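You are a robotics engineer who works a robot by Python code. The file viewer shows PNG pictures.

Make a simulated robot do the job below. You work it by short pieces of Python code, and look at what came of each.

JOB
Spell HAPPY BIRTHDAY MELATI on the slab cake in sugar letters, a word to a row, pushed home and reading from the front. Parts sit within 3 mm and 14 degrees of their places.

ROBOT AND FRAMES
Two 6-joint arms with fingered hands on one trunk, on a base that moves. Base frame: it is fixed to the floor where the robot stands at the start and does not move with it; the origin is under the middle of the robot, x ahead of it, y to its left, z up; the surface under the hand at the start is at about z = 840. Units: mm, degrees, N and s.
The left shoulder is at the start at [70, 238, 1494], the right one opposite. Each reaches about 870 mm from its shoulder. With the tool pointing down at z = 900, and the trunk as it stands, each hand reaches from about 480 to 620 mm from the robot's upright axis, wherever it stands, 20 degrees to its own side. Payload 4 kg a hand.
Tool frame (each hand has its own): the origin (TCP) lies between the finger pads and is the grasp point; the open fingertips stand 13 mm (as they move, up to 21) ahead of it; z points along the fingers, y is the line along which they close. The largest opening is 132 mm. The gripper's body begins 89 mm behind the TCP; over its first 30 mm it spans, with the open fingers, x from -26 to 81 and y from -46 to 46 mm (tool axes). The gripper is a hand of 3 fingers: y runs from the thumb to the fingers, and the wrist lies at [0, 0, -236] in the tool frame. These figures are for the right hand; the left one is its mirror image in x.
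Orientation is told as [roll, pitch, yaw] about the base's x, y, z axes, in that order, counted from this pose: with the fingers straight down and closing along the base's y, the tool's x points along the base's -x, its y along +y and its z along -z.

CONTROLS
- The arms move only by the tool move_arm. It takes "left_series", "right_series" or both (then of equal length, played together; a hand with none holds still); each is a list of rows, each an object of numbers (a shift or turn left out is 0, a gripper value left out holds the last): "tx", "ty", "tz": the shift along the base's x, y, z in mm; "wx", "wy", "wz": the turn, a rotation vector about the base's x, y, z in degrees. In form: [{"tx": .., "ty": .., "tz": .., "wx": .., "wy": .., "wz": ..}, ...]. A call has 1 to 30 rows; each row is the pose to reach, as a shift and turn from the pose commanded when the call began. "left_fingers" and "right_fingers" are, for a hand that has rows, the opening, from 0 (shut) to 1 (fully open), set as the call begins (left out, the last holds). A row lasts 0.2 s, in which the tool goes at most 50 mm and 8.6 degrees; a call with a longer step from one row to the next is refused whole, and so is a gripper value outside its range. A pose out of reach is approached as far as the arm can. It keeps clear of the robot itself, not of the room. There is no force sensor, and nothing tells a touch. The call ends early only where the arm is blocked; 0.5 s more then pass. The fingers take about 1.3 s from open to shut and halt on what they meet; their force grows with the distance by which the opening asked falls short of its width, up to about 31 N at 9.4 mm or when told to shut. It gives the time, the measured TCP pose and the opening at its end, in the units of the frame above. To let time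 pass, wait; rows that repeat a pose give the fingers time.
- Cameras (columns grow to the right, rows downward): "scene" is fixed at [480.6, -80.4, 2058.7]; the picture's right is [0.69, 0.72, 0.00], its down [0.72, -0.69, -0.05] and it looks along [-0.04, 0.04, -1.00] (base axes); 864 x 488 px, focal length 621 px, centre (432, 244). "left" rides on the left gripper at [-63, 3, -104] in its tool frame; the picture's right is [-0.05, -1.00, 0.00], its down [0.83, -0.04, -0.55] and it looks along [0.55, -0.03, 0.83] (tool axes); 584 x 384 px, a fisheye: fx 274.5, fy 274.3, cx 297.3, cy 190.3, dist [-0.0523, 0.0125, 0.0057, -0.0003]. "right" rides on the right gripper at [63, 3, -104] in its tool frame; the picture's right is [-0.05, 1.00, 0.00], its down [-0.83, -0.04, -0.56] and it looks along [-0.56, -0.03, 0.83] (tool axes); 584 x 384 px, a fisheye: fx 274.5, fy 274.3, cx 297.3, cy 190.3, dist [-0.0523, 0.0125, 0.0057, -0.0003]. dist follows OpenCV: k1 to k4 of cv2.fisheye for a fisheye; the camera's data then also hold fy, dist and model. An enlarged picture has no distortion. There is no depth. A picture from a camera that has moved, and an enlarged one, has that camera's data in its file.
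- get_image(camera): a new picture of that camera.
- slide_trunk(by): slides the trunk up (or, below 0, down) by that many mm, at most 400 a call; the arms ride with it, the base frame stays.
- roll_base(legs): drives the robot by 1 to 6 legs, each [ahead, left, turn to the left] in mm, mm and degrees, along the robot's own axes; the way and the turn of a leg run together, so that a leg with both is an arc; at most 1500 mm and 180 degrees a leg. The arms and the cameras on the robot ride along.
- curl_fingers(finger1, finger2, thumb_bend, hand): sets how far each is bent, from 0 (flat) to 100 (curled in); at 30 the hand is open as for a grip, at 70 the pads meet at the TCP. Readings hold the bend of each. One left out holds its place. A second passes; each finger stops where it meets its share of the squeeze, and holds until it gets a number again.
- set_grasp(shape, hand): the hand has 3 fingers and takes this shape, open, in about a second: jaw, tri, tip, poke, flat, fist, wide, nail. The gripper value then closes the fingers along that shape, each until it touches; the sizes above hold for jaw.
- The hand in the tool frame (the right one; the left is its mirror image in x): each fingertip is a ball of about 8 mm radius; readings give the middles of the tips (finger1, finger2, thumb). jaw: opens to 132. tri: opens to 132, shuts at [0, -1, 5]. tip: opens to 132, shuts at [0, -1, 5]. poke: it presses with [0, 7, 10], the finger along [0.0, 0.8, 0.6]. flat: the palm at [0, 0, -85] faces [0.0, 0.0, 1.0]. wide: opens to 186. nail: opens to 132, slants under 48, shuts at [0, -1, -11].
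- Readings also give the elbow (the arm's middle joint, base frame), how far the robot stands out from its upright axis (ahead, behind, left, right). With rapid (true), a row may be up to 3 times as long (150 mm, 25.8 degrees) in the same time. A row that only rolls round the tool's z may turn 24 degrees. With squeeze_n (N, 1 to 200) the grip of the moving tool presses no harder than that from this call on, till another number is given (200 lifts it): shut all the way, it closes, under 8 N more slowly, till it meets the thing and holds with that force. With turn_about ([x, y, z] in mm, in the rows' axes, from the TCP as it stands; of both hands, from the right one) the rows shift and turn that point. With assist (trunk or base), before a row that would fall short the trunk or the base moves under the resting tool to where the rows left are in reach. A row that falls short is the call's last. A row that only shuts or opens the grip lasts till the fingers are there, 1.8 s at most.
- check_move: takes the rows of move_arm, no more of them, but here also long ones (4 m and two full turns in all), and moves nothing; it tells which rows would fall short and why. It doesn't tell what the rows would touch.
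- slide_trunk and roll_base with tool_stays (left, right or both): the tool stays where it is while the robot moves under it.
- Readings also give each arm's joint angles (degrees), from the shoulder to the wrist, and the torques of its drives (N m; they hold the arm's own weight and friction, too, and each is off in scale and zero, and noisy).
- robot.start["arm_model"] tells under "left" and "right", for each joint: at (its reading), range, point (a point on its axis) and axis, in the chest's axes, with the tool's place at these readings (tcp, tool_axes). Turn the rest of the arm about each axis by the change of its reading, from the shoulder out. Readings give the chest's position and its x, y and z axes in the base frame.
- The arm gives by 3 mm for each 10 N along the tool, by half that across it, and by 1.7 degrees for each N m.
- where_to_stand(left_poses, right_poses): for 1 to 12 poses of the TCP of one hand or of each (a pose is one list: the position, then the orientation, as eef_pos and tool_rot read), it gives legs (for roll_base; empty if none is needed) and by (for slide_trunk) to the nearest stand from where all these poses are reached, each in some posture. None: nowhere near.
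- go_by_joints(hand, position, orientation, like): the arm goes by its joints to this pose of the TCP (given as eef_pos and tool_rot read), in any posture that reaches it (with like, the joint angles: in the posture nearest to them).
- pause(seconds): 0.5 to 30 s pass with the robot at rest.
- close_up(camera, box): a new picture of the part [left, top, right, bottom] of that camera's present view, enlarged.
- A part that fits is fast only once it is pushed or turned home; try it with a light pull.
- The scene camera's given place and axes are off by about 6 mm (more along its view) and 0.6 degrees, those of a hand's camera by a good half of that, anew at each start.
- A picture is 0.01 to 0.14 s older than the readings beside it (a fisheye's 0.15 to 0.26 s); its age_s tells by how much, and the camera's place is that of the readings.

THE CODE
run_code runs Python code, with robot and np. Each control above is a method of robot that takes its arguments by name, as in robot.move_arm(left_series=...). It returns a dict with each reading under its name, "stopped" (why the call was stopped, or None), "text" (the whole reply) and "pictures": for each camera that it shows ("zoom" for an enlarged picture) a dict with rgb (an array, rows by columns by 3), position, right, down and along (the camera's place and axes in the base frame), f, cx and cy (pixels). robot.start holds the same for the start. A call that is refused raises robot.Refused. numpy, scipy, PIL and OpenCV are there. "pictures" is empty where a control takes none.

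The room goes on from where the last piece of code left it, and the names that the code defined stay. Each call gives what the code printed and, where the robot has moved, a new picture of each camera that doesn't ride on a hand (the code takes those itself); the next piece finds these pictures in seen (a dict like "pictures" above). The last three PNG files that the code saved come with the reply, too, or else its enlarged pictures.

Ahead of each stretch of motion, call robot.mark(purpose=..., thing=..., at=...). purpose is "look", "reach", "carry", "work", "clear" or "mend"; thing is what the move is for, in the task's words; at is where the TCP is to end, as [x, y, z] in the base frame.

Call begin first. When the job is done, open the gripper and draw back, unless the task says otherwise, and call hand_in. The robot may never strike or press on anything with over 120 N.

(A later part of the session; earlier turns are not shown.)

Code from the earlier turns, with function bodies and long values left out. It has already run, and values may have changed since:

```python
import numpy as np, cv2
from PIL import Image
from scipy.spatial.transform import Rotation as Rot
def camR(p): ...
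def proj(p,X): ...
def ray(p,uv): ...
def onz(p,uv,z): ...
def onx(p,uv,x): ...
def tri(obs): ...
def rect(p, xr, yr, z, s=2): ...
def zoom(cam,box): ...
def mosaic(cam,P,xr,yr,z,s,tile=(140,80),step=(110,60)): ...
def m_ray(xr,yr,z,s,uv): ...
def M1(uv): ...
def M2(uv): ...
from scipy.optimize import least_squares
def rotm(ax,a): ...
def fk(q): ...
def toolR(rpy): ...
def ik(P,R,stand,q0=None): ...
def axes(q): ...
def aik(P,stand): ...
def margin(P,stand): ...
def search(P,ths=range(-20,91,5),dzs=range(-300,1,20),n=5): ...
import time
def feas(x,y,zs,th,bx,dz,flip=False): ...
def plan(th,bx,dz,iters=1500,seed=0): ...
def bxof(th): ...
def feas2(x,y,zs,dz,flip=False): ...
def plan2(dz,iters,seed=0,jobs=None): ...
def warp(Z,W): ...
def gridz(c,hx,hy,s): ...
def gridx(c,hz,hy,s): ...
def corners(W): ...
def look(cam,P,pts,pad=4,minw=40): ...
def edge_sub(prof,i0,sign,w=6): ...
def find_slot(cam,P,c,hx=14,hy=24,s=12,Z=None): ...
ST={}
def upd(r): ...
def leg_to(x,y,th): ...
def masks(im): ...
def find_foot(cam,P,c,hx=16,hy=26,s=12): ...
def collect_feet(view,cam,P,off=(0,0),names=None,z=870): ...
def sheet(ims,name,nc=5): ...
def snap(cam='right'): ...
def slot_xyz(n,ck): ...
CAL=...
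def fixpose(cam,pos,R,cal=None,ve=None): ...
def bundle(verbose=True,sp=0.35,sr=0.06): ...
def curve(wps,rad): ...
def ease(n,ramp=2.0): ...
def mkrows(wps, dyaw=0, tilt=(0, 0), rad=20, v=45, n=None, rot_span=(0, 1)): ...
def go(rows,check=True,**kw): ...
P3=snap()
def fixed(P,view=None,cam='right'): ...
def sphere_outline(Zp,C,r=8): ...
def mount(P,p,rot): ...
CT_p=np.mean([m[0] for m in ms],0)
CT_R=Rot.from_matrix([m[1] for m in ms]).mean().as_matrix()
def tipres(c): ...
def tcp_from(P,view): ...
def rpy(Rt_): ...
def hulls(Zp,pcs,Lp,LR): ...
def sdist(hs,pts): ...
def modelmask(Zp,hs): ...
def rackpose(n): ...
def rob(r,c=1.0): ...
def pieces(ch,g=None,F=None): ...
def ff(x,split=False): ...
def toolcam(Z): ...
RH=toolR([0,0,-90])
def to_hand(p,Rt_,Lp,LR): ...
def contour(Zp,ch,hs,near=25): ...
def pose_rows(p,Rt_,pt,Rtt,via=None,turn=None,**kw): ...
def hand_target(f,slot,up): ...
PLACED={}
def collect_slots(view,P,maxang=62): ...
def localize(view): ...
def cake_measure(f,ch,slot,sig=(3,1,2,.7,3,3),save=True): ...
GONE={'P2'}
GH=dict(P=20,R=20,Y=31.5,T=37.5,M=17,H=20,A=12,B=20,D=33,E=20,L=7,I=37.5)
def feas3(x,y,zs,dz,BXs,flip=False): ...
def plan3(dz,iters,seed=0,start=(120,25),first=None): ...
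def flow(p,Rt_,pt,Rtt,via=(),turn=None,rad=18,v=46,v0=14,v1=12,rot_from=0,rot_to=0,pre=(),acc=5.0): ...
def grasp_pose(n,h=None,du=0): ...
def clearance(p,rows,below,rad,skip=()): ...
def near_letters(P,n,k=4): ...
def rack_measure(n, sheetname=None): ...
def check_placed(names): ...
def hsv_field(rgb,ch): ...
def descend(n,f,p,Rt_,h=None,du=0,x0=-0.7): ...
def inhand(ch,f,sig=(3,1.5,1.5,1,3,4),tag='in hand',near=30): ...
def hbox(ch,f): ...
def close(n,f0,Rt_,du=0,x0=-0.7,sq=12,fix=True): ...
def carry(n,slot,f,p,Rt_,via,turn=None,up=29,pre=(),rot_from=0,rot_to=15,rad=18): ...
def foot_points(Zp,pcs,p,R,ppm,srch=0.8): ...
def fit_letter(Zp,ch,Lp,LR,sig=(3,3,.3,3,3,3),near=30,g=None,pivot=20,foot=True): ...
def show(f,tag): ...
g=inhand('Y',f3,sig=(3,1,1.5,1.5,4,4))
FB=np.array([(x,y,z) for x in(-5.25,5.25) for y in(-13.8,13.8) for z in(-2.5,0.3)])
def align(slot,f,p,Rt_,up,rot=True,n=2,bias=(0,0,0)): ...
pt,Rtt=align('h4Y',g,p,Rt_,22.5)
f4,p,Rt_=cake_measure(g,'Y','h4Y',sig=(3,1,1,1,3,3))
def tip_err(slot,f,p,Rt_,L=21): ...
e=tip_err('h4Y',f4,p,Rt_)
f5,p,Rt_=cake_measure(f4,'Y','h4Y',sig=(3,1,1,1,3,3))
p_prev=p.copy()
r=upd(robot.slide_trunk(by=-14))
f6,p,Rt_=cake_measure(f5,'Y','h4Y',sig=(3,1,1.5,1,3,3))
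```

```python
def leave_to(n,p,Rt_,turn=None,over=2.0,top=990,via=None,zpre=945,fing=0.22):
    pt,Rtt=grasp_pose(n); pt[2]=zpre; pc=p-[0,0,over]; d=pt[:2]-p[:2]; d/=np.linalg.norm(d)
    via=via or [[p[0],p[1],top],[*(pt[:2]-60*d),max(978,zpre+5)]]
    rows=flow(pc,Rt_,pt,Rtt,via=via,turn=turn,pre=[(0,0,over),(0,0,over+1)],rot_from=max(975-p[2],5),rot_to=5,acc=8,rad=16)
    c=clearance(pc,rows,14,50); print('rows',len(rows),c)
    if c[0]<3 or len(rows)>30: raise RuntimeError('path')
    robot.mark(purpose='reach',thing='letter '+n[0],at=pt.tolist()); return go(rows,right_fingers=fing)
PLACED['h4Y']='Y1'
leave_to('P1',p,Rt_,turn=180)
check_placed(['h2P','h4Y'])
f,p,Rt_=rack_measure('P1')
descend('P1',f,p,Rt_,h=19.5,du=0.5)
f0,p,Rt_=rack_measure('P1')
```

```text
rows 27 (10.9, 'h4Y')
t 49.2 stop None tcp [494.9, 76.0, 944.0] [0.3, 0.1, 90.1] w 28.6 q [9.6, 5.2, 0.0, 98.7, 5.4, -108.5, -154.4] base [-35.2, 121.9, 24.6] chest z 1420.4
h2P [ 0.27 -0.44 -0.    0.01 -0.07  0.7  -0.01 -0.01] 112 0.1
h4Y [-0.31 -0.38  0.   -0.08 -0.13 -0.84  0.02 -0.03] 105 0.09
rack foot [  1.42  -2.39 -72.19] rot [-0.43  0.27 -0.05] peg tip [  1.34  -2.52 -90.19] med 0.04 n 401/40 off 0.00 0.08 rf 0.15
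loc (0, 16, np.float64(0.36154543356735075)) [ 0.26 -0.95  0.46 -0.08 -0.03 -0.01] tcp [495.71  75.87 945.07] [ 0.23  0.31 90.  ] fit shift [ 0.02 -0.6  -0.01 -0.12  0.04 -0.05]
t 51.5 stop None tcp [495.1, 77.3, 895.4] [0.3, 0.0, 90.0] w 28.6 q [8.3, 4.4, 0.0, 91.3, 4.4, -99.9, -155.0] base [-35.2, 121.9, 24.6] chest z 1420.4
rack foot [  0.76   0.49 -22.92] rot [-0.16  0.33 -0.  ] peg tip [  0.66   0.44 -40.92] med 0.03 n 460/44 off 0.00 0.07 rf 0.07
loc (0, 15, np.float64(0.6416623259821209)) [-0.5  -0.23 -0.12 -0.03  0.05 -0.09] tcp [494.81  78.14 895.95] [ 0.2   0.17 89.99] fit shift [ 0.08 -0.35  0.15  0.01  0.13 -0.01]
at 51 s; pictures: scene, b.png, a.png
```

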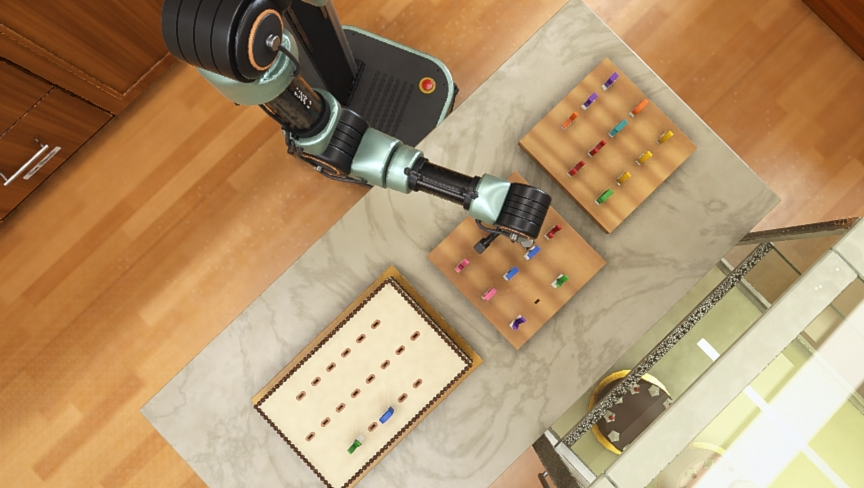

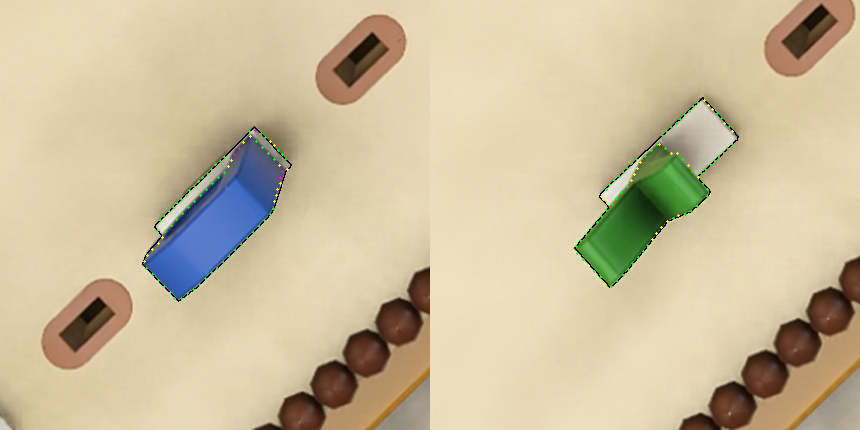

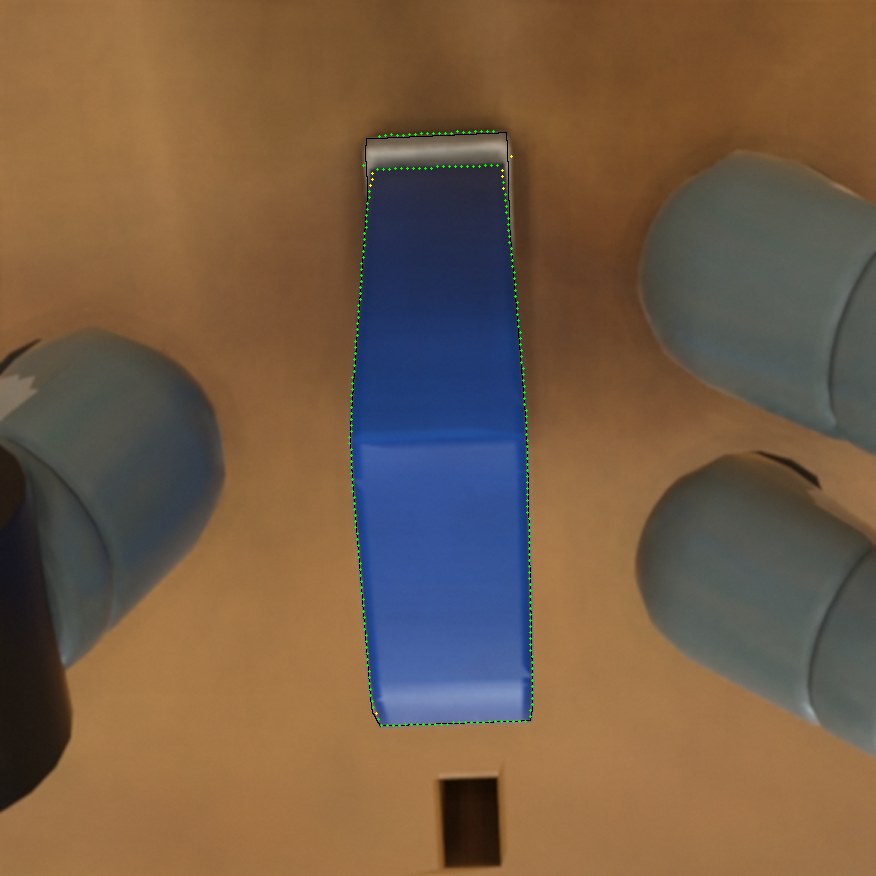

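```python
def nudge(n,f0,p,Rt_,want):
    w=(Rt_@RH.T)@(f0['p']-np.array(want)); robot.mark(purpose='reach',thing='letter '+n[0],at=(p+w).tolist())
    go([dict(tx=float(w[0]),ty=float(w[1]),tz=float(w[2]))]); return rack_measure(n)
f0,p,Rt_=nudge('P1',f0,p,Rt_,(-0.3,-0.8,-25.7))
f1=close('P1',f0,Rt_,fix=False); Image.fromarray(f1['im']).save('b.png')
GONE.add('P1')
carry('P1','h3P',f1,p,Rt_,[[p[0],p[1],968],[570,-250,1022],[None,None,1022]],turn=-180,rot_from=50,rot_to=25,rad=14)
f3,p,Rt_=cake_measure(f1,'P','h3P',sig=(3,1,1.5,1,4,5))
```

```text
t 52.2 stop None tcp [492.6, 75.8, 899.0] [0.2, 0.1, 90.0] w 28.6 q [8.1, 4.6, 0.0, 92.3, 4.6, -100.5, -154.9] base [-35.2, 121.9, 24.6] chest z 1420.4
rack foot [ -0.43  -0.71 -26.18] rot [-0.09  0.34  0.03] peg tip [ -0.53  -0.73 -44.18] med 0.03 n 455/44 off 0.03 0.08 rf 0.08
loc (0, 15, np.float64(0.5443451977869656)) [-0.85  0.78 -1.28  0.    0.08 -0.03] tcp [493.58  77.15 899.43] [ 0.32  0.23 89.95] fit shift [ 0.15 -0.57  0.35  0.14  0.02 -0.02]
t 54.3 stop None tcp [491.9, 77.3, 899.3] [0.1, 0.1, 90.0] w 6.0 q [7.9, 4.5, 0.0, 92.6, 4.4, -100.5, -154.9] base [-35.2, 121.9, 24.6] chest z 1420.4
[[11.8, 9.0, 5.3], [-12.5, 9.0, 4.9], [-0.1, -11.7, 3.4]]
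shut foot [ -2.23  -1.25 -26.14] rot [-0.47 -0.84 -3.18] peg tip [ -1.97  -1.4  -44.14] med 0.11 n 233/35 off 0.03 0.04 rf 0.12
rows 27 clear letter (6.8, 'N') fingers (-0.1, 'h2P')
Traceback (most recent call last):
  File "code51", line 8, in <module>
    carry('P1','h3P',f1,p,Rt_,[[p[0],p[1],968],[570,-250,1022],[None,None,1022]],turn=-180,rot_from=50,rot_to=25,rad=14)
    ~~~~~^^^^^^^^^^^^^^^^^^^^^^^^^^^^^^^^^^^^^^^^^^^^^^^^^^^^^^^^^^^^^^^^^^^^^^^^^^^^^^^^^^^^^^^^^^^^^^^^^^^^^^^^^^^^^^^
  File "code45", line 6, in carry
    if c1[0]<3 or c2[0]<3 or len(rows)>30: raise RuntimeError('path')
                                           ^^^^^^^^^^^^^^^^^^^^^^^^^^
RuntimeError: path
at 54 s; pictures: scene, a.png, b.png
```

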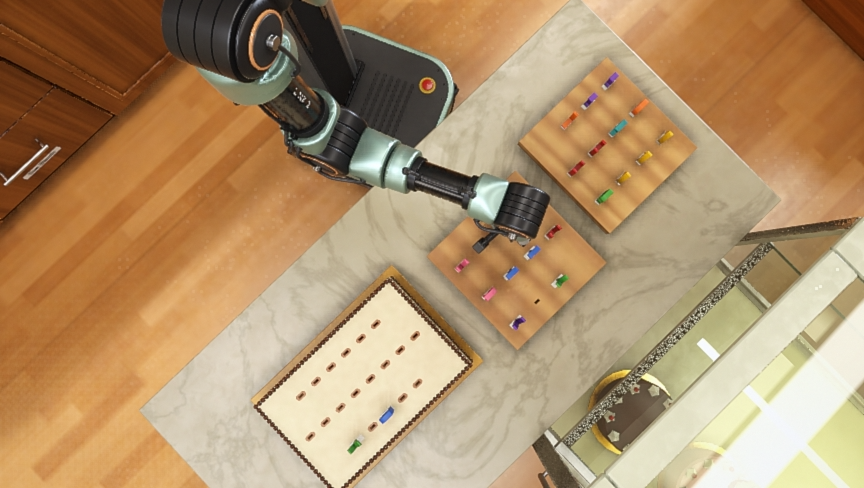

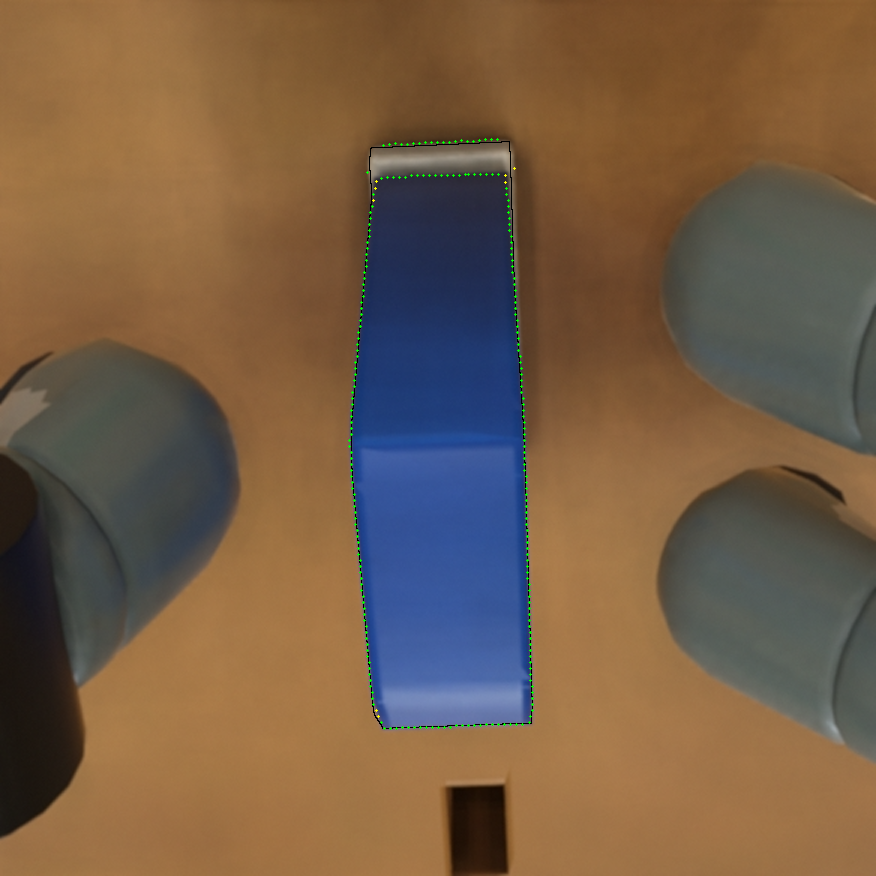

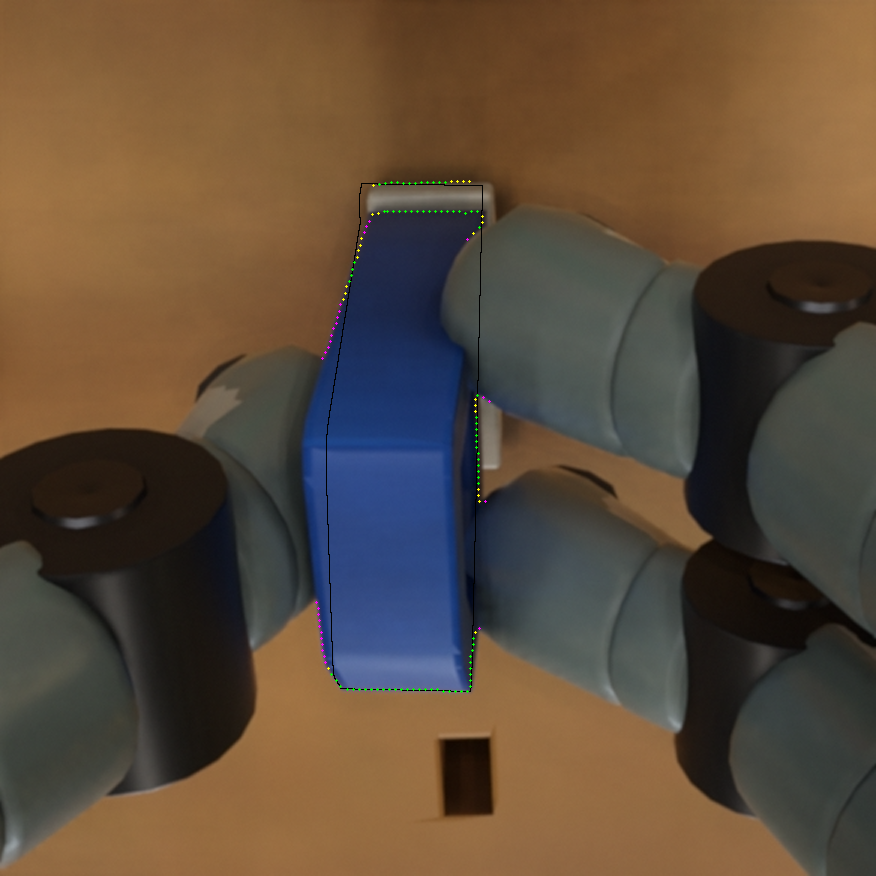

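```python
def fit_letter(Zp,ch,Lp,LR,sig=(3,3,.3,3,3,3),near=30,g=None,pivot=20,foot=True):
    pcs=pieces(ch,g); pv=np.array([0,0,pivot]); sig=np.array(sig,float)
    def pose(x):
        R=Rot.from_rotvec(np.radians(x[3:6])).as_matrix()@LR; return Lp+LR@pv+x[:3]-R@pv,R
    ppm=Zp['f']/((Lp+[0,0,20]-Zp['position'])@camR(Zp)[:,2]); x=np.zeros(8); fp=np.zeros((0,2))
    def mk(q,nrm,fp,c):
        wt=0.35*np.where(np.abs(nrm[:,1])>.7,1.6,1.0)
        def f(x):
            ps=pose(x); b=0.3*rob((sdist(hulls(Zp,[FB],*ps),fp)/ppm-x[7])/c)*c/0.2 if len(fp) else []
            return np.r_[wt*rob((sdist(hulls(Zp,pcs,*ps),q)/ppm-x[6])/c)*c/0.2,b,x[:6]/sig,x[6]/0.1,x[7]/0.1]
        return f
    q,nrm=contour(Zp,ch,hulls(Zp,pcs,*pose(x)),max(near,4*ppm) if sig[4]>1 else near)
    starts=[(0,0,0)]+([(a,b,c) for a in(-2,0,2) for b in(-4,4) for c in (0,)]+[(0,0,-5),(0,0,5)] if sig[4]>1 else [])
    cand=[]
    for a,b,c in starts:
        x0=np.zeros(8); x0[0]=a; x0[4]=b; x0[5]=c
        x0=least_squares(mk(q[::2],nrm[::2],fp,1.0),x0,max_nfev=15).x; s=least_squares(mk(q[::2],nrm[::2],fp,0.25),x0,max_nfev=15); cand.append((s.cost,s.x))
    x=min(cand,key=lambda t:t[0])[1]
    for c,nr in ((0.3,ppm*1.2),(0.2,ppm*.8)):
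        q,nrm=contour(Zp,ch,hulls(Zp,pcs,*pose(x)),nr)
        if foot: fp=foot_points(Zp,pcs,*pose(x),ppm*.85)
        x=least_squares(mk(q,nrm,fp,c),x).x
    p,R=pose(x); im=cv2.resize(Zp['rgb'],None,fx=1.5,fy=1.5,interpolation=cv2.INTER_CUBIC); hs=hulls(Zp,pcs,p,R); res=sdist(hs,q)/ppm-x[6]; hf=hulls(Zp,[FB],p,R)
    big=np.zeros(im.shape[:2],np.uint8)
    for h in hs+hf: cv2.fillConvexPoly(big,np.round((h*1.5-.5)*16).astype(np.int32),1,8,4)
    im[(big-cv2.erode(big,np.ones((3,3),np.uint8)))>0]=(0,0,0)
    rf=sdist(hf,fp)/ppm-x[7] if len(fp) else []
    for a,b in list(zip(np.vstack([q,fp]),np.r_[res,rf]))[::2]: cv2.circle(im,(int(a[0]*1.5),int(a[1]*1.5)),1,(0,255,0) if abs(b)<.15 else (255,255,0) if abs(b)<.4 else (255,0,255),-1)
    return dict(p=p,R=R,x=x,im=im,med=np.median(abs(res)),n=len(q),nf=len(fp),rf=np.median(rf) if len(fp) else 0)
t=time.time(); f1=inhand('P',f0,sig=(3,1,.3,1,4,4)); Image.fromarray(f1['im']).save('a.png'); print(time.time()-t)
```

```text
in hand foot [ -0.78  -1.16 -26.06] rot [-0.09 -4.5   0.32] peg tip [  0.63  -1.19 -44.01] med 0.06 n 253/58 off -0.08 0.04 rf 0.05
2.417894124984741
at 54 s; pictures: a.png
```

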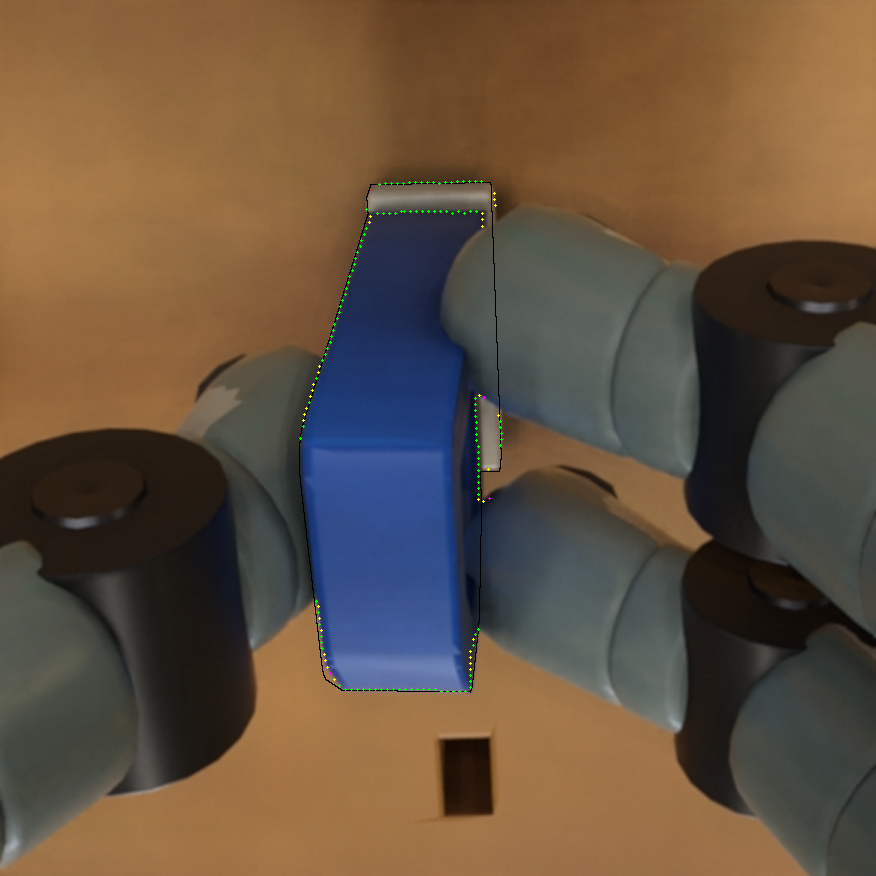

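```python
def carry(n,slot,f,p,Rt_,via,turn=None,up=29,pre=(),rot_from=0,rot_to=15,rad=18):
    pt,Rtt=hand_target(f,slot,up); via=[np.array([pt[k] if v is None else v for k,v in enumerate(w)],float) for w in via]
    rows=flow(p,Rt_,pt,Rtt,via=via,turn=turn,pre=pre,rot_from=rot_from,rot_to=rot_to,rad=rad,v0=14 if not pre else 30,v1=10,acc=6)
    c1=clearance(p,rows,-f['p'][2]+25,17); c2=clearance(p,rows,14,20.5); print('rows',len(rows),'clear letter',c1,'fingers',c2)
    if c1[0]<3 or c2[0]<3 or len(rows)>30: raise RuntimeError('path')
    robot.mark(purpose='carry',thing='letter '+n[0],at=pt.tolist()); r=go(rows); print(r['right_fingertips']); return r
carry('P1','h3P',f1,p,Rt_,[[p[0],p[1],970],[570,-250,1022],[None,None,1022]],turn=-180,rot_from=50,rot_to=35,rad=14)
f3,p,Rt_=cake_measure(f1,'P','h3P',sig=(3,1,1.5,1,4,5))
```

```text
rows 28 clear letter (8.8, 'N') fingers (42.4, 'h2P')
CHECK: right hand would fall short: row 26 (row 26: joint 6 at its end (1 is at the shoulder); short by 11.0 mm and 188.0 degrees; another posture of the arm reaches the last pose; with assist the robot looks for a place from which the rows are in reach)
right fingertips at the last pose, as now bent (base frame): [[602.0, -345.0, 962.0], [602.0, -369.0, 962.0], [581.0, -356.0, 966.0]]
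Traceback (most recent call last):
  File "code53", line 8, in <module>
    carry('P1','h3P',f1,p,Rt_,[[p[0],p[1],970],[570,-250,1022],[None,None,1022]],turn=-180,rot_from=50,rot_to=35,rad=14)
    ~~~~~^^^^^^^^^^^^^^^^^^^^^^^^^^^^^^^^^^^^^^^^^^^^^^^^^^^^^^^^^^^^^^^^^^^^^^^^^^^^^^^^^^^^^^^^^^^^^^^^^^^^^^^^^^^^^^^
  File "code53", line 7, in carry
    robot.mark(purpose='carry',thing='letter '+n[0],at=pt.tolist()); r=go(rows); print(r['right_fingertips']); return r
                                                                       ~~^^^^^^
  File "code22", line 5, in go
    if not tx.startswith('every row is in reach'): print('CHECK:',tx); raise RuntimeError('not in reach')
                                                                       ^^^^^^^^^^^^^^^^^^^^^^^^^^^^^^^^^^
RuntimeError: not in reach
at 54 s; pictures: scene
```

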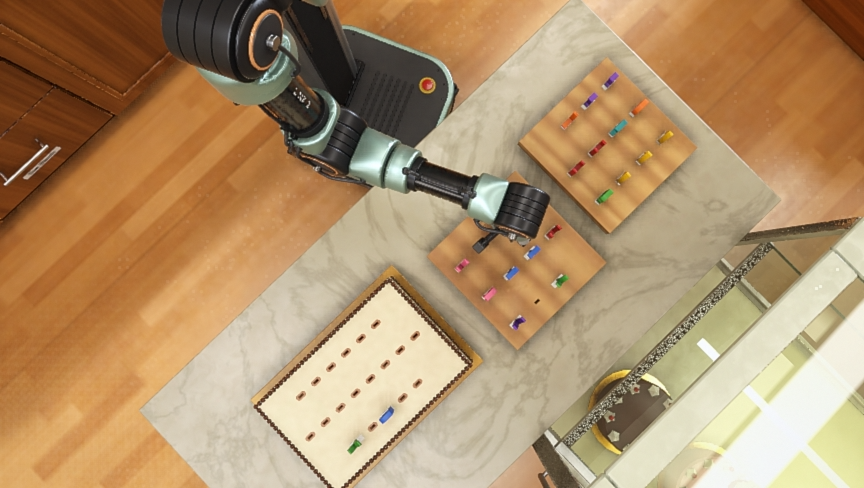

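```python
_flow=flow
def flow(*a,**k):
    rows=_flow(*a,**k); prev=np.zeros(3)
    for r in rows:
        v=np.array([r.get('wx',0),r.get('wy',0),r.get('wz',0)],float); n=np.linalg.norm(v)
        if n>90 and v@prev<0: v=v*(1-360/n); r.update(wx=float(v[0]),wy=float(v[1]),wz=float(v[2]))
        prev=v
    return rows
carry('P1','h3P',f1,p,Rt_,[[p[0],p[1],970],[570,-250,1022],[None,None,1022]],turn=-180,rot_from=50,rot_to=35,rad=14)
f3,p,Rt_=cake_measure(f1,'P','h3P',sig=(3,1,1.5,1,4,5))
```

```text
rows 28 clear letter (8.8, 'N') fingers (42.4, 'h2P')
t 61.1 stop None tcp [593.1, -357.5, 968.1] [-4.8, -0.2, -90.4] w 5.9 q [15.3, 58.0, 0.0, 48.6, 54.8, -86.6, -9.1] base [-35.2, 121.9, 24.6] chest z 1420.6
[[12.1, 7.8, 4.3], [-12.5, 9.0, 4.9], [0.9, -11.4, 3.9]]
in hand foot [ -0.65  -1.37 -26.98] rot [-0.49 -5.14  0.01] peg tip [  0.96  -1.52 -44.91] med 0.08 n 155/28 off -0.08 0.02 rf 0.08
loc (9, 0, np.float64(0.14350640219942842)) tcp [ 592.56 -355.85  967.17] [ -4.8   -0.13 -90.38] | foot-slot [-2.02 -0.46 26.61] tip-slot [-1.9  -0.67  6.61] rot [-0.62 -0.34 -0.1 ]
at 61 s; pictures: scene, a.png
```

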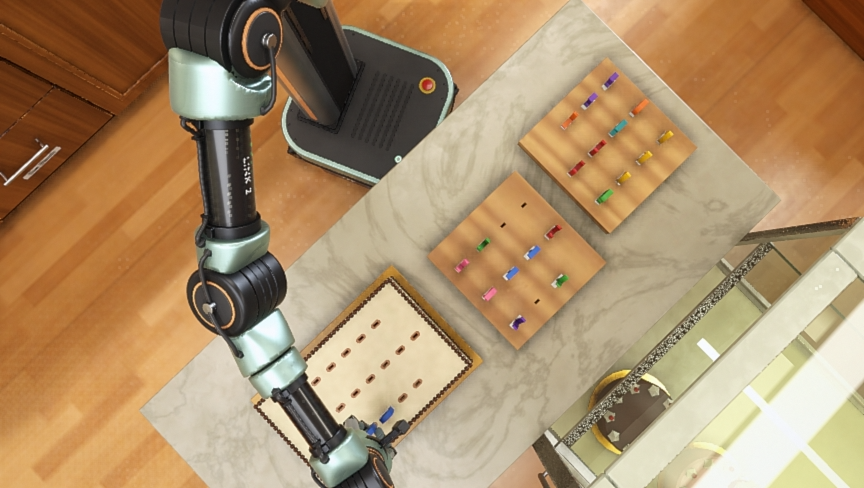

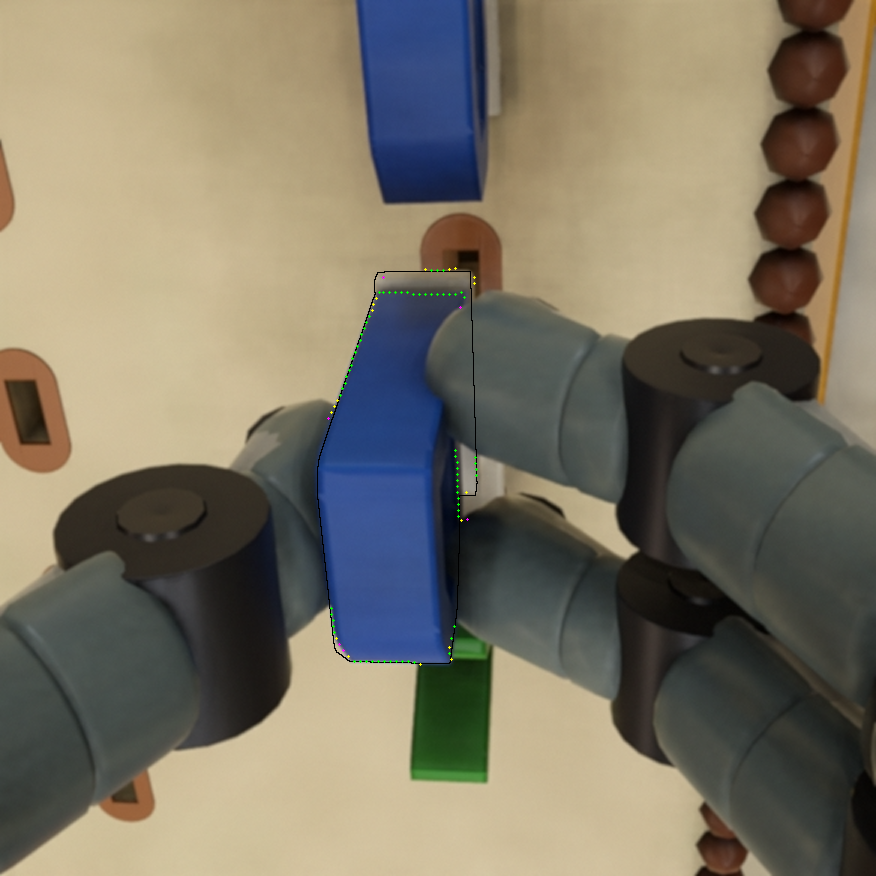

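```python
def enter(slot,f,p,Rt_,to=12.5,bias=(0,0)):
    e=tip_err(slot,f,p,Rt_); e[:2]-=bias; up=tip_err(slot,f,p,Rt_,3)[2]; D=up-to
    zs=[]; d0=max(up-22.5,0.5); zs=[d0*.55,d0] if d0>2 else [d0]
    if np.hypot(*e[:2])>0.8: zs.append(d0+0.8)
    k=int(np.ceil((D-zs[-1])/3.5)); zs+=list(np.linspace(zs[-1],D,k+1)[1:])
    robot.mark(purpose='work',thing='letter '+slot[-1],at=(p-[e[0],e[1],up+1]).tolist())
    r=go([dict(tx=float(-e[0]),ty=float(-e[1]),tz=float(-z)) for z in zs]); print(r['right_fingertips'],r['right_joint torques'])
    g,p2,R2_=cake_measure(f,slot[-1],slot,sig=(3,1,1.5,1,3,3)); print('asked',-e[:2],-D,'moved',p2-p)
    ok=(p2-p)[2]<-D+1.8 and abs(g['p'][2]-f['p'][2])<1.2
    return ok,g,p2,R2_
def push(slot,f,p,Rt_,over=3.5):
    e=tip_err(slot,f,p,Rt_,3); A=Rt_@RH.T; up=e[2]+1.0
    g=p+A@(f['p']+f['R']@[0,0,-f['p'][2]-4.5])-slot_xyz(slot,CAL['ck'])   # where the grip point stands off the slot's axis
    s=-np.clip(g[:2],-1.5,1.5); k=int(np.ceil((up+over)/3.6)); zs=list(np.linspace(0,up+over,k+1)[1:])+[up+over]
    robot.mark(purpose='work',thing='letter '+slot[-1],at=(p+[s[0],s[1],-up]).tolist())
    r=go([dict(tx=float(s[0]*min(1,(i+1)/2)),ty=float(s[1]*min(1,(i+1)/2)),tz=float(-z)) for i,z in enumerate(zs)]); print(r['right_fingertips'],r['right_joint torques'])
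    g,p2,R2_=cake_measure(f,slot[-1],slot,sig=(3,1,2,1,3,3)); short=(p2-p)[2]+up+over; print('moved',p2-p,'short',short)
    return tip_err(slot,g,p2,R2_,3)[2]<0.2,g,p2,R2_,short
ok,f4,p,Rt_=enter('h3P',f3,p,Rt_); print(ok)
if ok: ok,f5,p,Rt_,short=push('h3P',f4,p,Rt_); print(ok)
```

```text
t 62.5 stop None tcp [595.6, -354.9, 954.6] [-4.8, -0.1, -90.3] w 5.9 q [18.3, 55.8, 0.0, 44.5, 51.7, -85.3, -11.3] base [-35.2, 121.9, 24.6] chest z 1420.6
[[12.1, 7.8, 4.3], [-12.5, 9.0, 4.9], [0.9, -11.4, 3.9]] [6.35, 10.15, -0.49, 3.07, -0.07, -0.08, 0.04]
in hand foot [ -0.63  -1.5  -27.  ] rot [-0.43 -5.2   0.24] peg tip [  1.    -1.63 -44.93] med 0.09 n 148/40 off -0.07 0.03 rf 0.21
loc (10, 0, np.float64(0.2525110812221031)) tcp [ 594.23 -354.73  955.67] [ -4.83  -0.14 -90.37] | foot-slot [-0.34  0.53 15.09] tip-slot [-0.21  0.34 -4.91] rot [-0.56 -0.37  0.13]
asked [1.91 0.65] -14.113203992743024 moved [  1.67   1.13 -11.5 ]
False
at 63 s; pictures: scene, a.png
```

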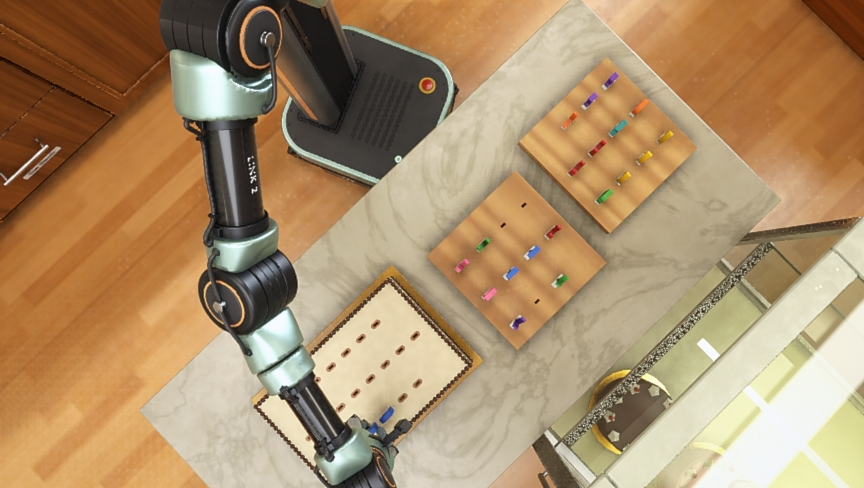

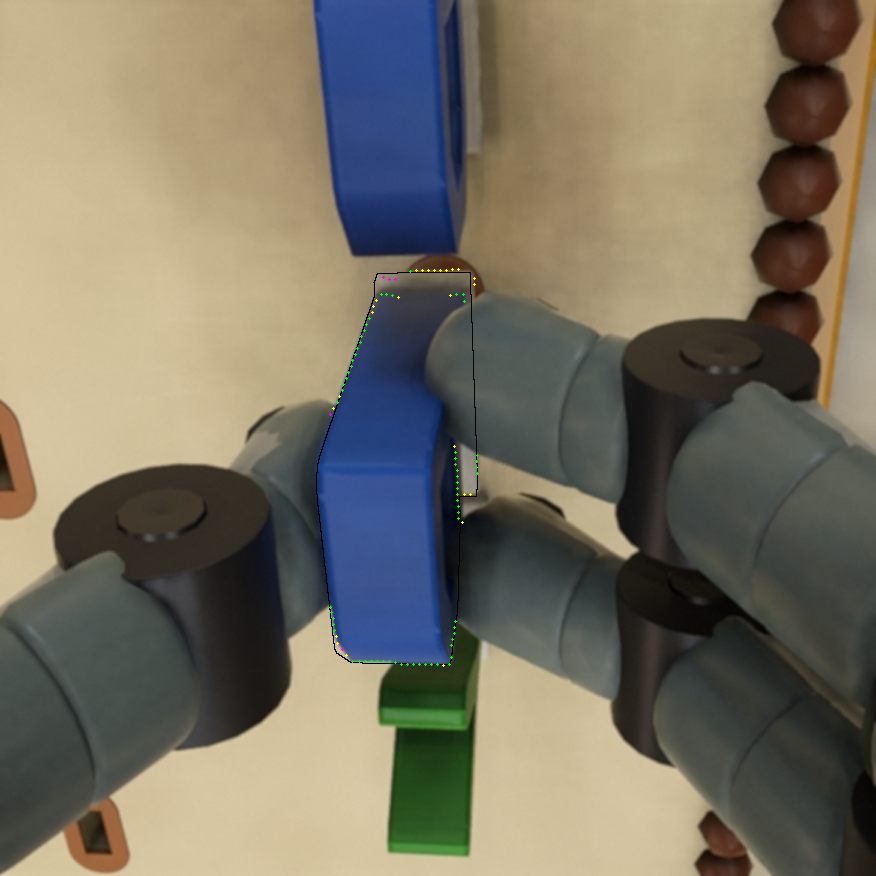

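```python
p_prev=p.copy()
r=go([dict(tx=0.2,ty=-0.4,tz=-z) for z in (2,5)]); print(r['right_fingertips'],r['right_joint torques'])
f5,p,Rt_=cake_measure(f4,'P','h3P',sig=(3,1,1.5,1,3,3)); print('moved',p-p_prev)
if (p-p_prev)[2]<-3.8: ok,f6,p,Rt_,short=push('h3P',f5,p,Rt_); print(ok)
```

```text
t 63.4 stop None tcp [593.9, -356.3, 949.0] [-4.9, -0.2, -90.4] w 5.9 q [18.9, 55.2, 0.0, 43.2, 50.9, -84.7, -11.9] base [-35.2, 121.9, 24.6] chest z 1420.6
[[12.1, 7.8, 4.3], [-12.5, 9.0, 4.9], [0.9, -11.4, 3.9]] [6.64, 10.04, -0.62, 2.63, -0.12, -0.35, -0.02]
in hand foot [ -0.67  -2.04 -27.53] rot [-0.71 -5.38  0.2 ] peg tip [  1.02  -2.25 -45.45] med 0.09 n 126/18 off -0.08 -0.01 rf -0.04
loc (9, 0, np.float64(0.19850541649592668)) tcp [ 593.77 -354.3   949.34] [ -4.83  -0.12 -90.4 ] | foot-slot [-0.88  0.43  8.23] tip-slot [ -0.69   0.14 -11.76] rot [-0.81 -0.54  0.07]
moved [-0.46  0.43 -6.33]
t 64.5 stop None tcp [597.1, -357.8, 939.6] [-4.8, -0.3, -90.4] w 6.1 q [21.7, 53.6, 0.0, 39.1, 48.3, -83.2, -14.1] base [-35.2, 121.9, 24.6] chest z 1419.8
[[11.3, 8.3, 3.9], [-12.5, 9.0, 4.9], [0.9, -11.4, 3.9]] [6.25, 7.7, -0.62, 2.41, 0.19, 0.06, -0.03]
in hand foot [ -1.1   -1.43 -26.74] rot [-0.19 -4.31  0.01] peg tip [  0.25  -1.49 -44.69] med 0.12 n 159/14 off -0.04 0.02 rf 0.28
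loc (10, 0, np.float64(0.21071170971853986)) tcp [ 594.97 -356.18  939.53] [ -4.81  -0.2  -90.41] | foot-slot [-0.09 -0.86 -0.75] tip-slot [ -0.26  -0.99 -20.75] rot [-0.39  0.5  -0.15]
moved [ 1.19 -1.88 -9.81] short 2.926178563501594
True
at 64 s; pictures: scene, a.png
```

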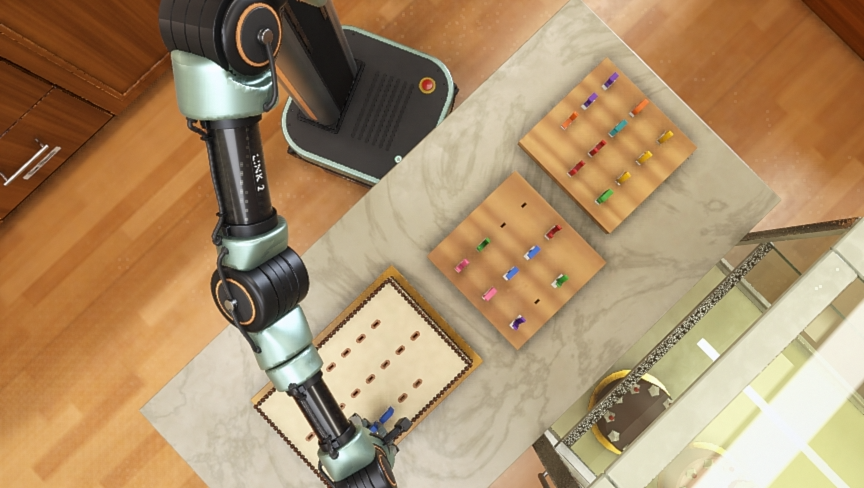

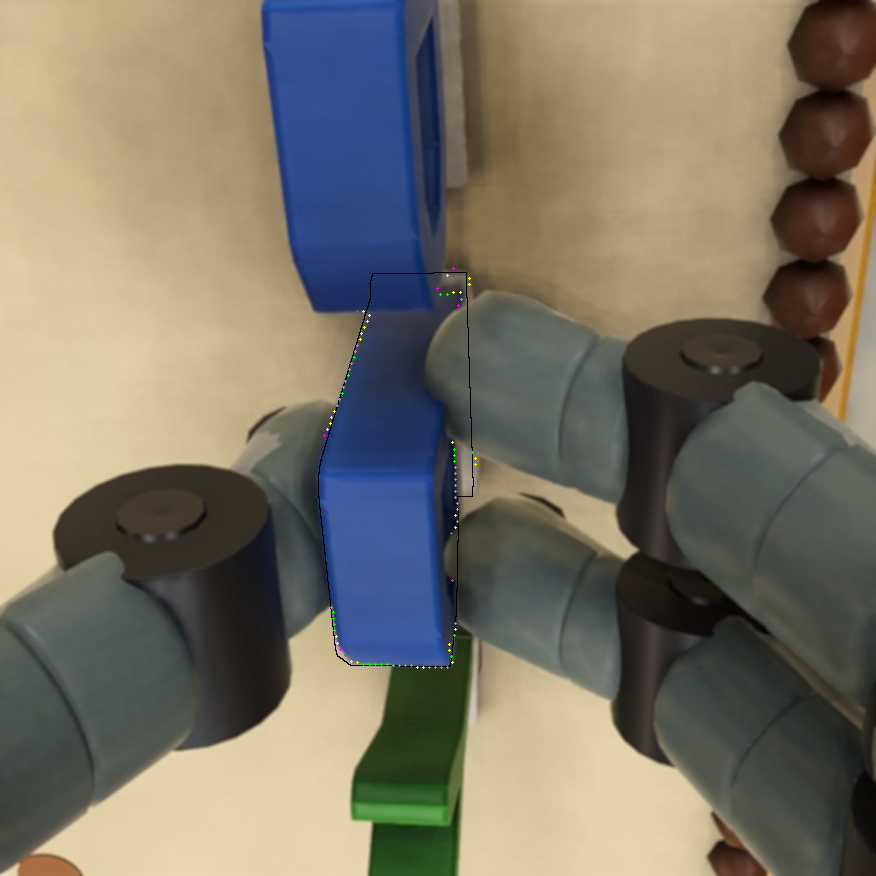

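```python
PLACED['h3P']='P1'
cands=[plan3(-71,5000,s) for s in range(6)]
for c,J,B in sorted(cands,key=lambda t:t[0])[:3]:
    print(c)
    if B: print('; '.join(f'{j[0]}>{j[1]} {B[2*i]}{B[2*i+1] if B[2*i+1]!=B[2*i] else ""}' for i,j in enumerate(J)))
    else: print(J)
```

```text
4086.240601650547
A2>h1A (240, 25); H1>b4H (240, 25)(260, 15); H2>h0H (260, 15); E>m1E (400, 10); L>m2L (400, 10)(320, 5); B>b0B (320, 5); A3>m3A (320, 5); I2>b1I (360, 20)(360, 15); A1>b6A (360, 15)(160, 15); Y2>b7Y (160, 15); D>b5D (180, 30)(100, 15); T2>b3T (100, 15); M>m0M (100, 15); R>b2R (100, 15); I1>m5I (140, 40)(0, 10); T1>m4T (0, 10)
4170.160618929814
H1>h0H (140, 25); A2>h1A (240, 25); L>m2L (240, 25)(320, 5); A3>m3A (320, 5); E>m1E (400, 10); A1>b6A (400, 10)(160, 15); Y2>b7Y (160, 15); T2>b3T (160, 15); I1>b1I (360, 25)(380, 15); D>b5D (380, 15)(220, 15); H2>b4H (220, 15); B>b0B (220, 15); I2>m5I (240, 30)(0, 10); T1>m4T (0, 10); M>m0M (20, 15); R>b2R (20, 15)
4177.665458529986
A2>h1A (240, 25); H1>h0H (240, 25)(120, 15); Y2>b7Y (120, 15); M>m0M (120, 15); T2>b3T (120, 15); D>b5D (180, 30)(220, 15); H2>b4H (220, 15); B>b0B (220, 15); I2>m5I (300, 25)(260, 5); E>m1E (400, 10); L>m2L (400, 10)(320, 5); A3>m3A (320, 5); I1>b1I (400, 20)(360, 15); A1>b6A (360, 15)(20, 10); T1>m4T (20, 10); R>b2R (20, 10)
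at 64 s; pictures: none, as the robot has not moved
```

```python
mp,mR=fixpose('right',CT_p,CT_R); Q=dict(P3); Q.update(position=mp,right=mR[:,0],down=mR[:,1],along=mR[:,2])
for nm,uv,x in [('f dist cap',(785,308),22),('f dist outer',(822,315),22),('f mid cap',(895,390),22.5),('f mid outer',(943,405),22.5),('t dist cap',(432,372),11),('t dist outer',(392,385),11),('t mid cap',(302,457),11.5),('t mid outer',(256,480),11.5),('f phal outer',(850,357),14),('t phal outer',(370,415),2)]:
    print(nm,onx(Q,np.array(uv)/2,x)[0])
Pn=snap(); Q=dict(Pn); Q.update(position=mp,right=mR[:,0],down=mR[:,1],along=mR[:,2]); Image.fromarray(Pn['rgb']).resize((1168,768),Image.LANCZOS).save('a.png')
```

```text
f dist cap [ 22.    36.73 -15.9 ]
f dist outer [ 22.    43.45 -18.95]
f mid cap [ 22.5   46.66 -45.08]
f mid outer [ 22.5   53.65 -49.65]
t dist cap [ 11.   -32.83 -16.65]
t dist outer [ 11.   -40.38 -20.91]
t mid cap [ 11.5  -50.97 -43.72]
t mid outer [ 11.5  -58.3  -50.22]
f phal outer [ 14.    50.13 -21.36]
t phal outer [  2.   -49.05 -18.6 ]
at 64 s; pictures: a.png
```

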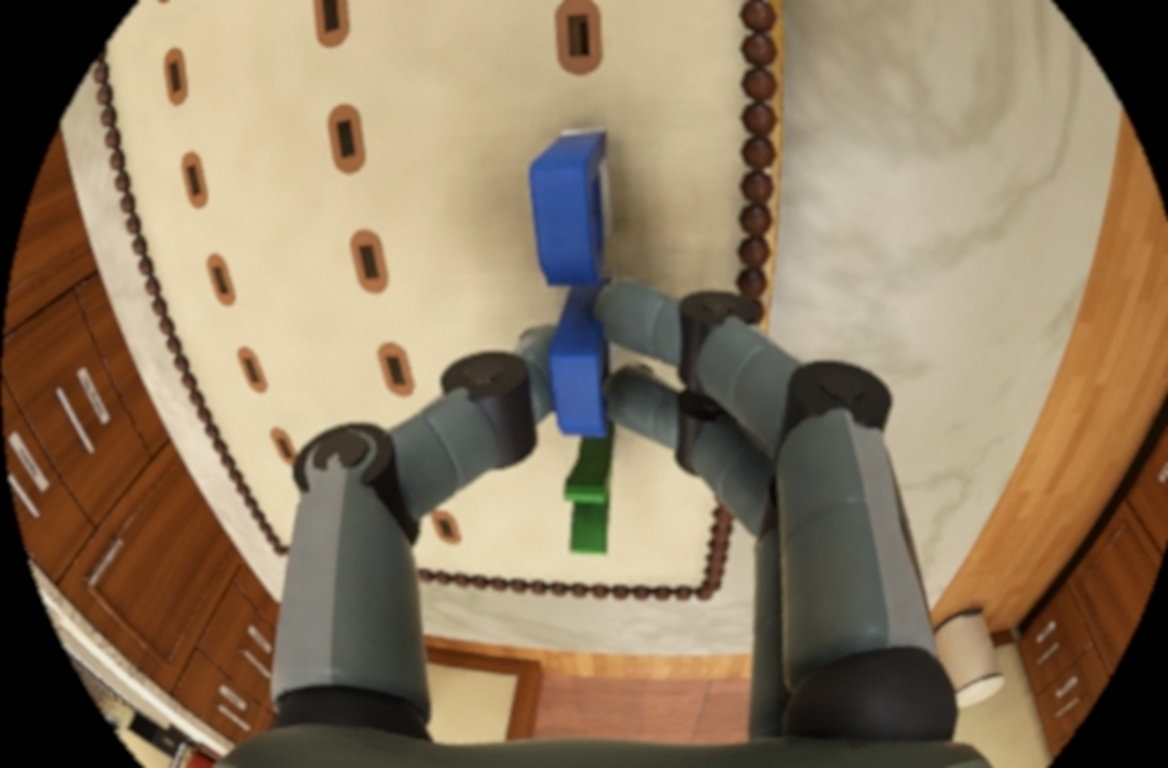

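```python
def standT(new):
    # maps a world pose wanted at the new stand to the same robot-frame pose at the present one
    b=ST['base']; R=rotm([0,0,1],b[2]-new[2]); return (lambda P: np.r_[b[:2],0]+R@(np.array(P)-np.r_[new[0],new[1],0])),R
def leave_far(n,p,Rt_,stand,turn=0,over=2.5,top=990,zpre=945,fing=0.22,via=None):
    pt,Rtt=grasp_pose(n); pt[2]=zpre; T,Rr=standT(stand); q=T(pt); pc=p-[0,0,over]; d=q[:2]-p[:2]; d/=np.linalg.norm(d)
    via=via or [[p[0],p[1],top],[*(q[:2]-70*d),max(978,zpre+5)]]
    rows=flow(pc,Rt_,q,Rr@Rtt,via=via,turn=turn,pre=[(0,0,over),(0,0,over+1)],rot_from=max(975-p[2],5),rot_to=5,acc=8,rad=16)
    c=clearance(pc,rows,14,50); c2=clearance(q,[dict(zip(('tx','ty','tz'),pt-q))],14,60); print('rows',len(rows),c,c2,q)
    if c[0]<3 or c2[0]<8 or len(rows)>30: raise RuntimeError('path')
    robot.mark(purpose='reach',thing='letter '+n[0],at=pt.tolist()); go(rows,right_fingers=fing)
    return upd(robot.roll_base(legs=[leg_to(*stand)]))
GH['A']=11.5
leave_far('A2',p,Rt_,(-35,240,24.6))
check_placed(['h2P','h3P','h4Y'])
P=snap(); Image.fromarray(P['rgb']).resize((1168,768),Image.LANCZOS).save('c.png')
f,p,Rt_=rack_measure('A2')
```

```text
rows 21 (3.4, 'h2P') (17.0, 'A1') [586.1 241.2 945. ]
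t 69.5 stop None tcp [586.1, 242.6, 944.6] [0.1, 0.1, -89.8] w 29.9 q [40.2, -8.9, 0.0, 51.9, -6.7, -92.2, 30.2] base [-35.2, 121.9, 24.6] chest z 1420.5
t 71.4 stop None tcp [587.4, 359.6, 944.8] [0.1, 0.0, -89.8] w 29.9 q [40.2, -8.8, 0.0, 52.0, -6.6, -92.2, 30.2] base [-35.2, 239.6, 24.9] chest z 1421.4
h2P [ 0.27 -0.54  0.    0.3  -0.02  0.76  0.   -0.01] 112 0.08
h3P [ 0.44  0.16 -0.    0.2   0.03 -0.08 -0.02 -0.01] 103 0.1
h4Y [-0.31 -0.46  0.   -0.26 -0.09 -0.86  0.01 -0.04] 104 0.08
rack foot [ -0.87   1.03 -71.62] rot [ 0.11  0.14 -0.32] peg tip [ -0.91   1.06 -89.62] med 0.03 n 386/45 off -0.07 0.04 rf 0.05
loc (0, 10, np.float64(0.3734109196381997)) [ 2.08 -1.16  0.08 -0.05 -0.07  0.01] tcp [587.81 358.36 944.64] [  0.22   0.01 -89.84] fit shift [-0.11  0.06  0.03  0.12 -0.09 -0.16]
at 71 s; pictures: scene, b.png, c.png, a.png
```

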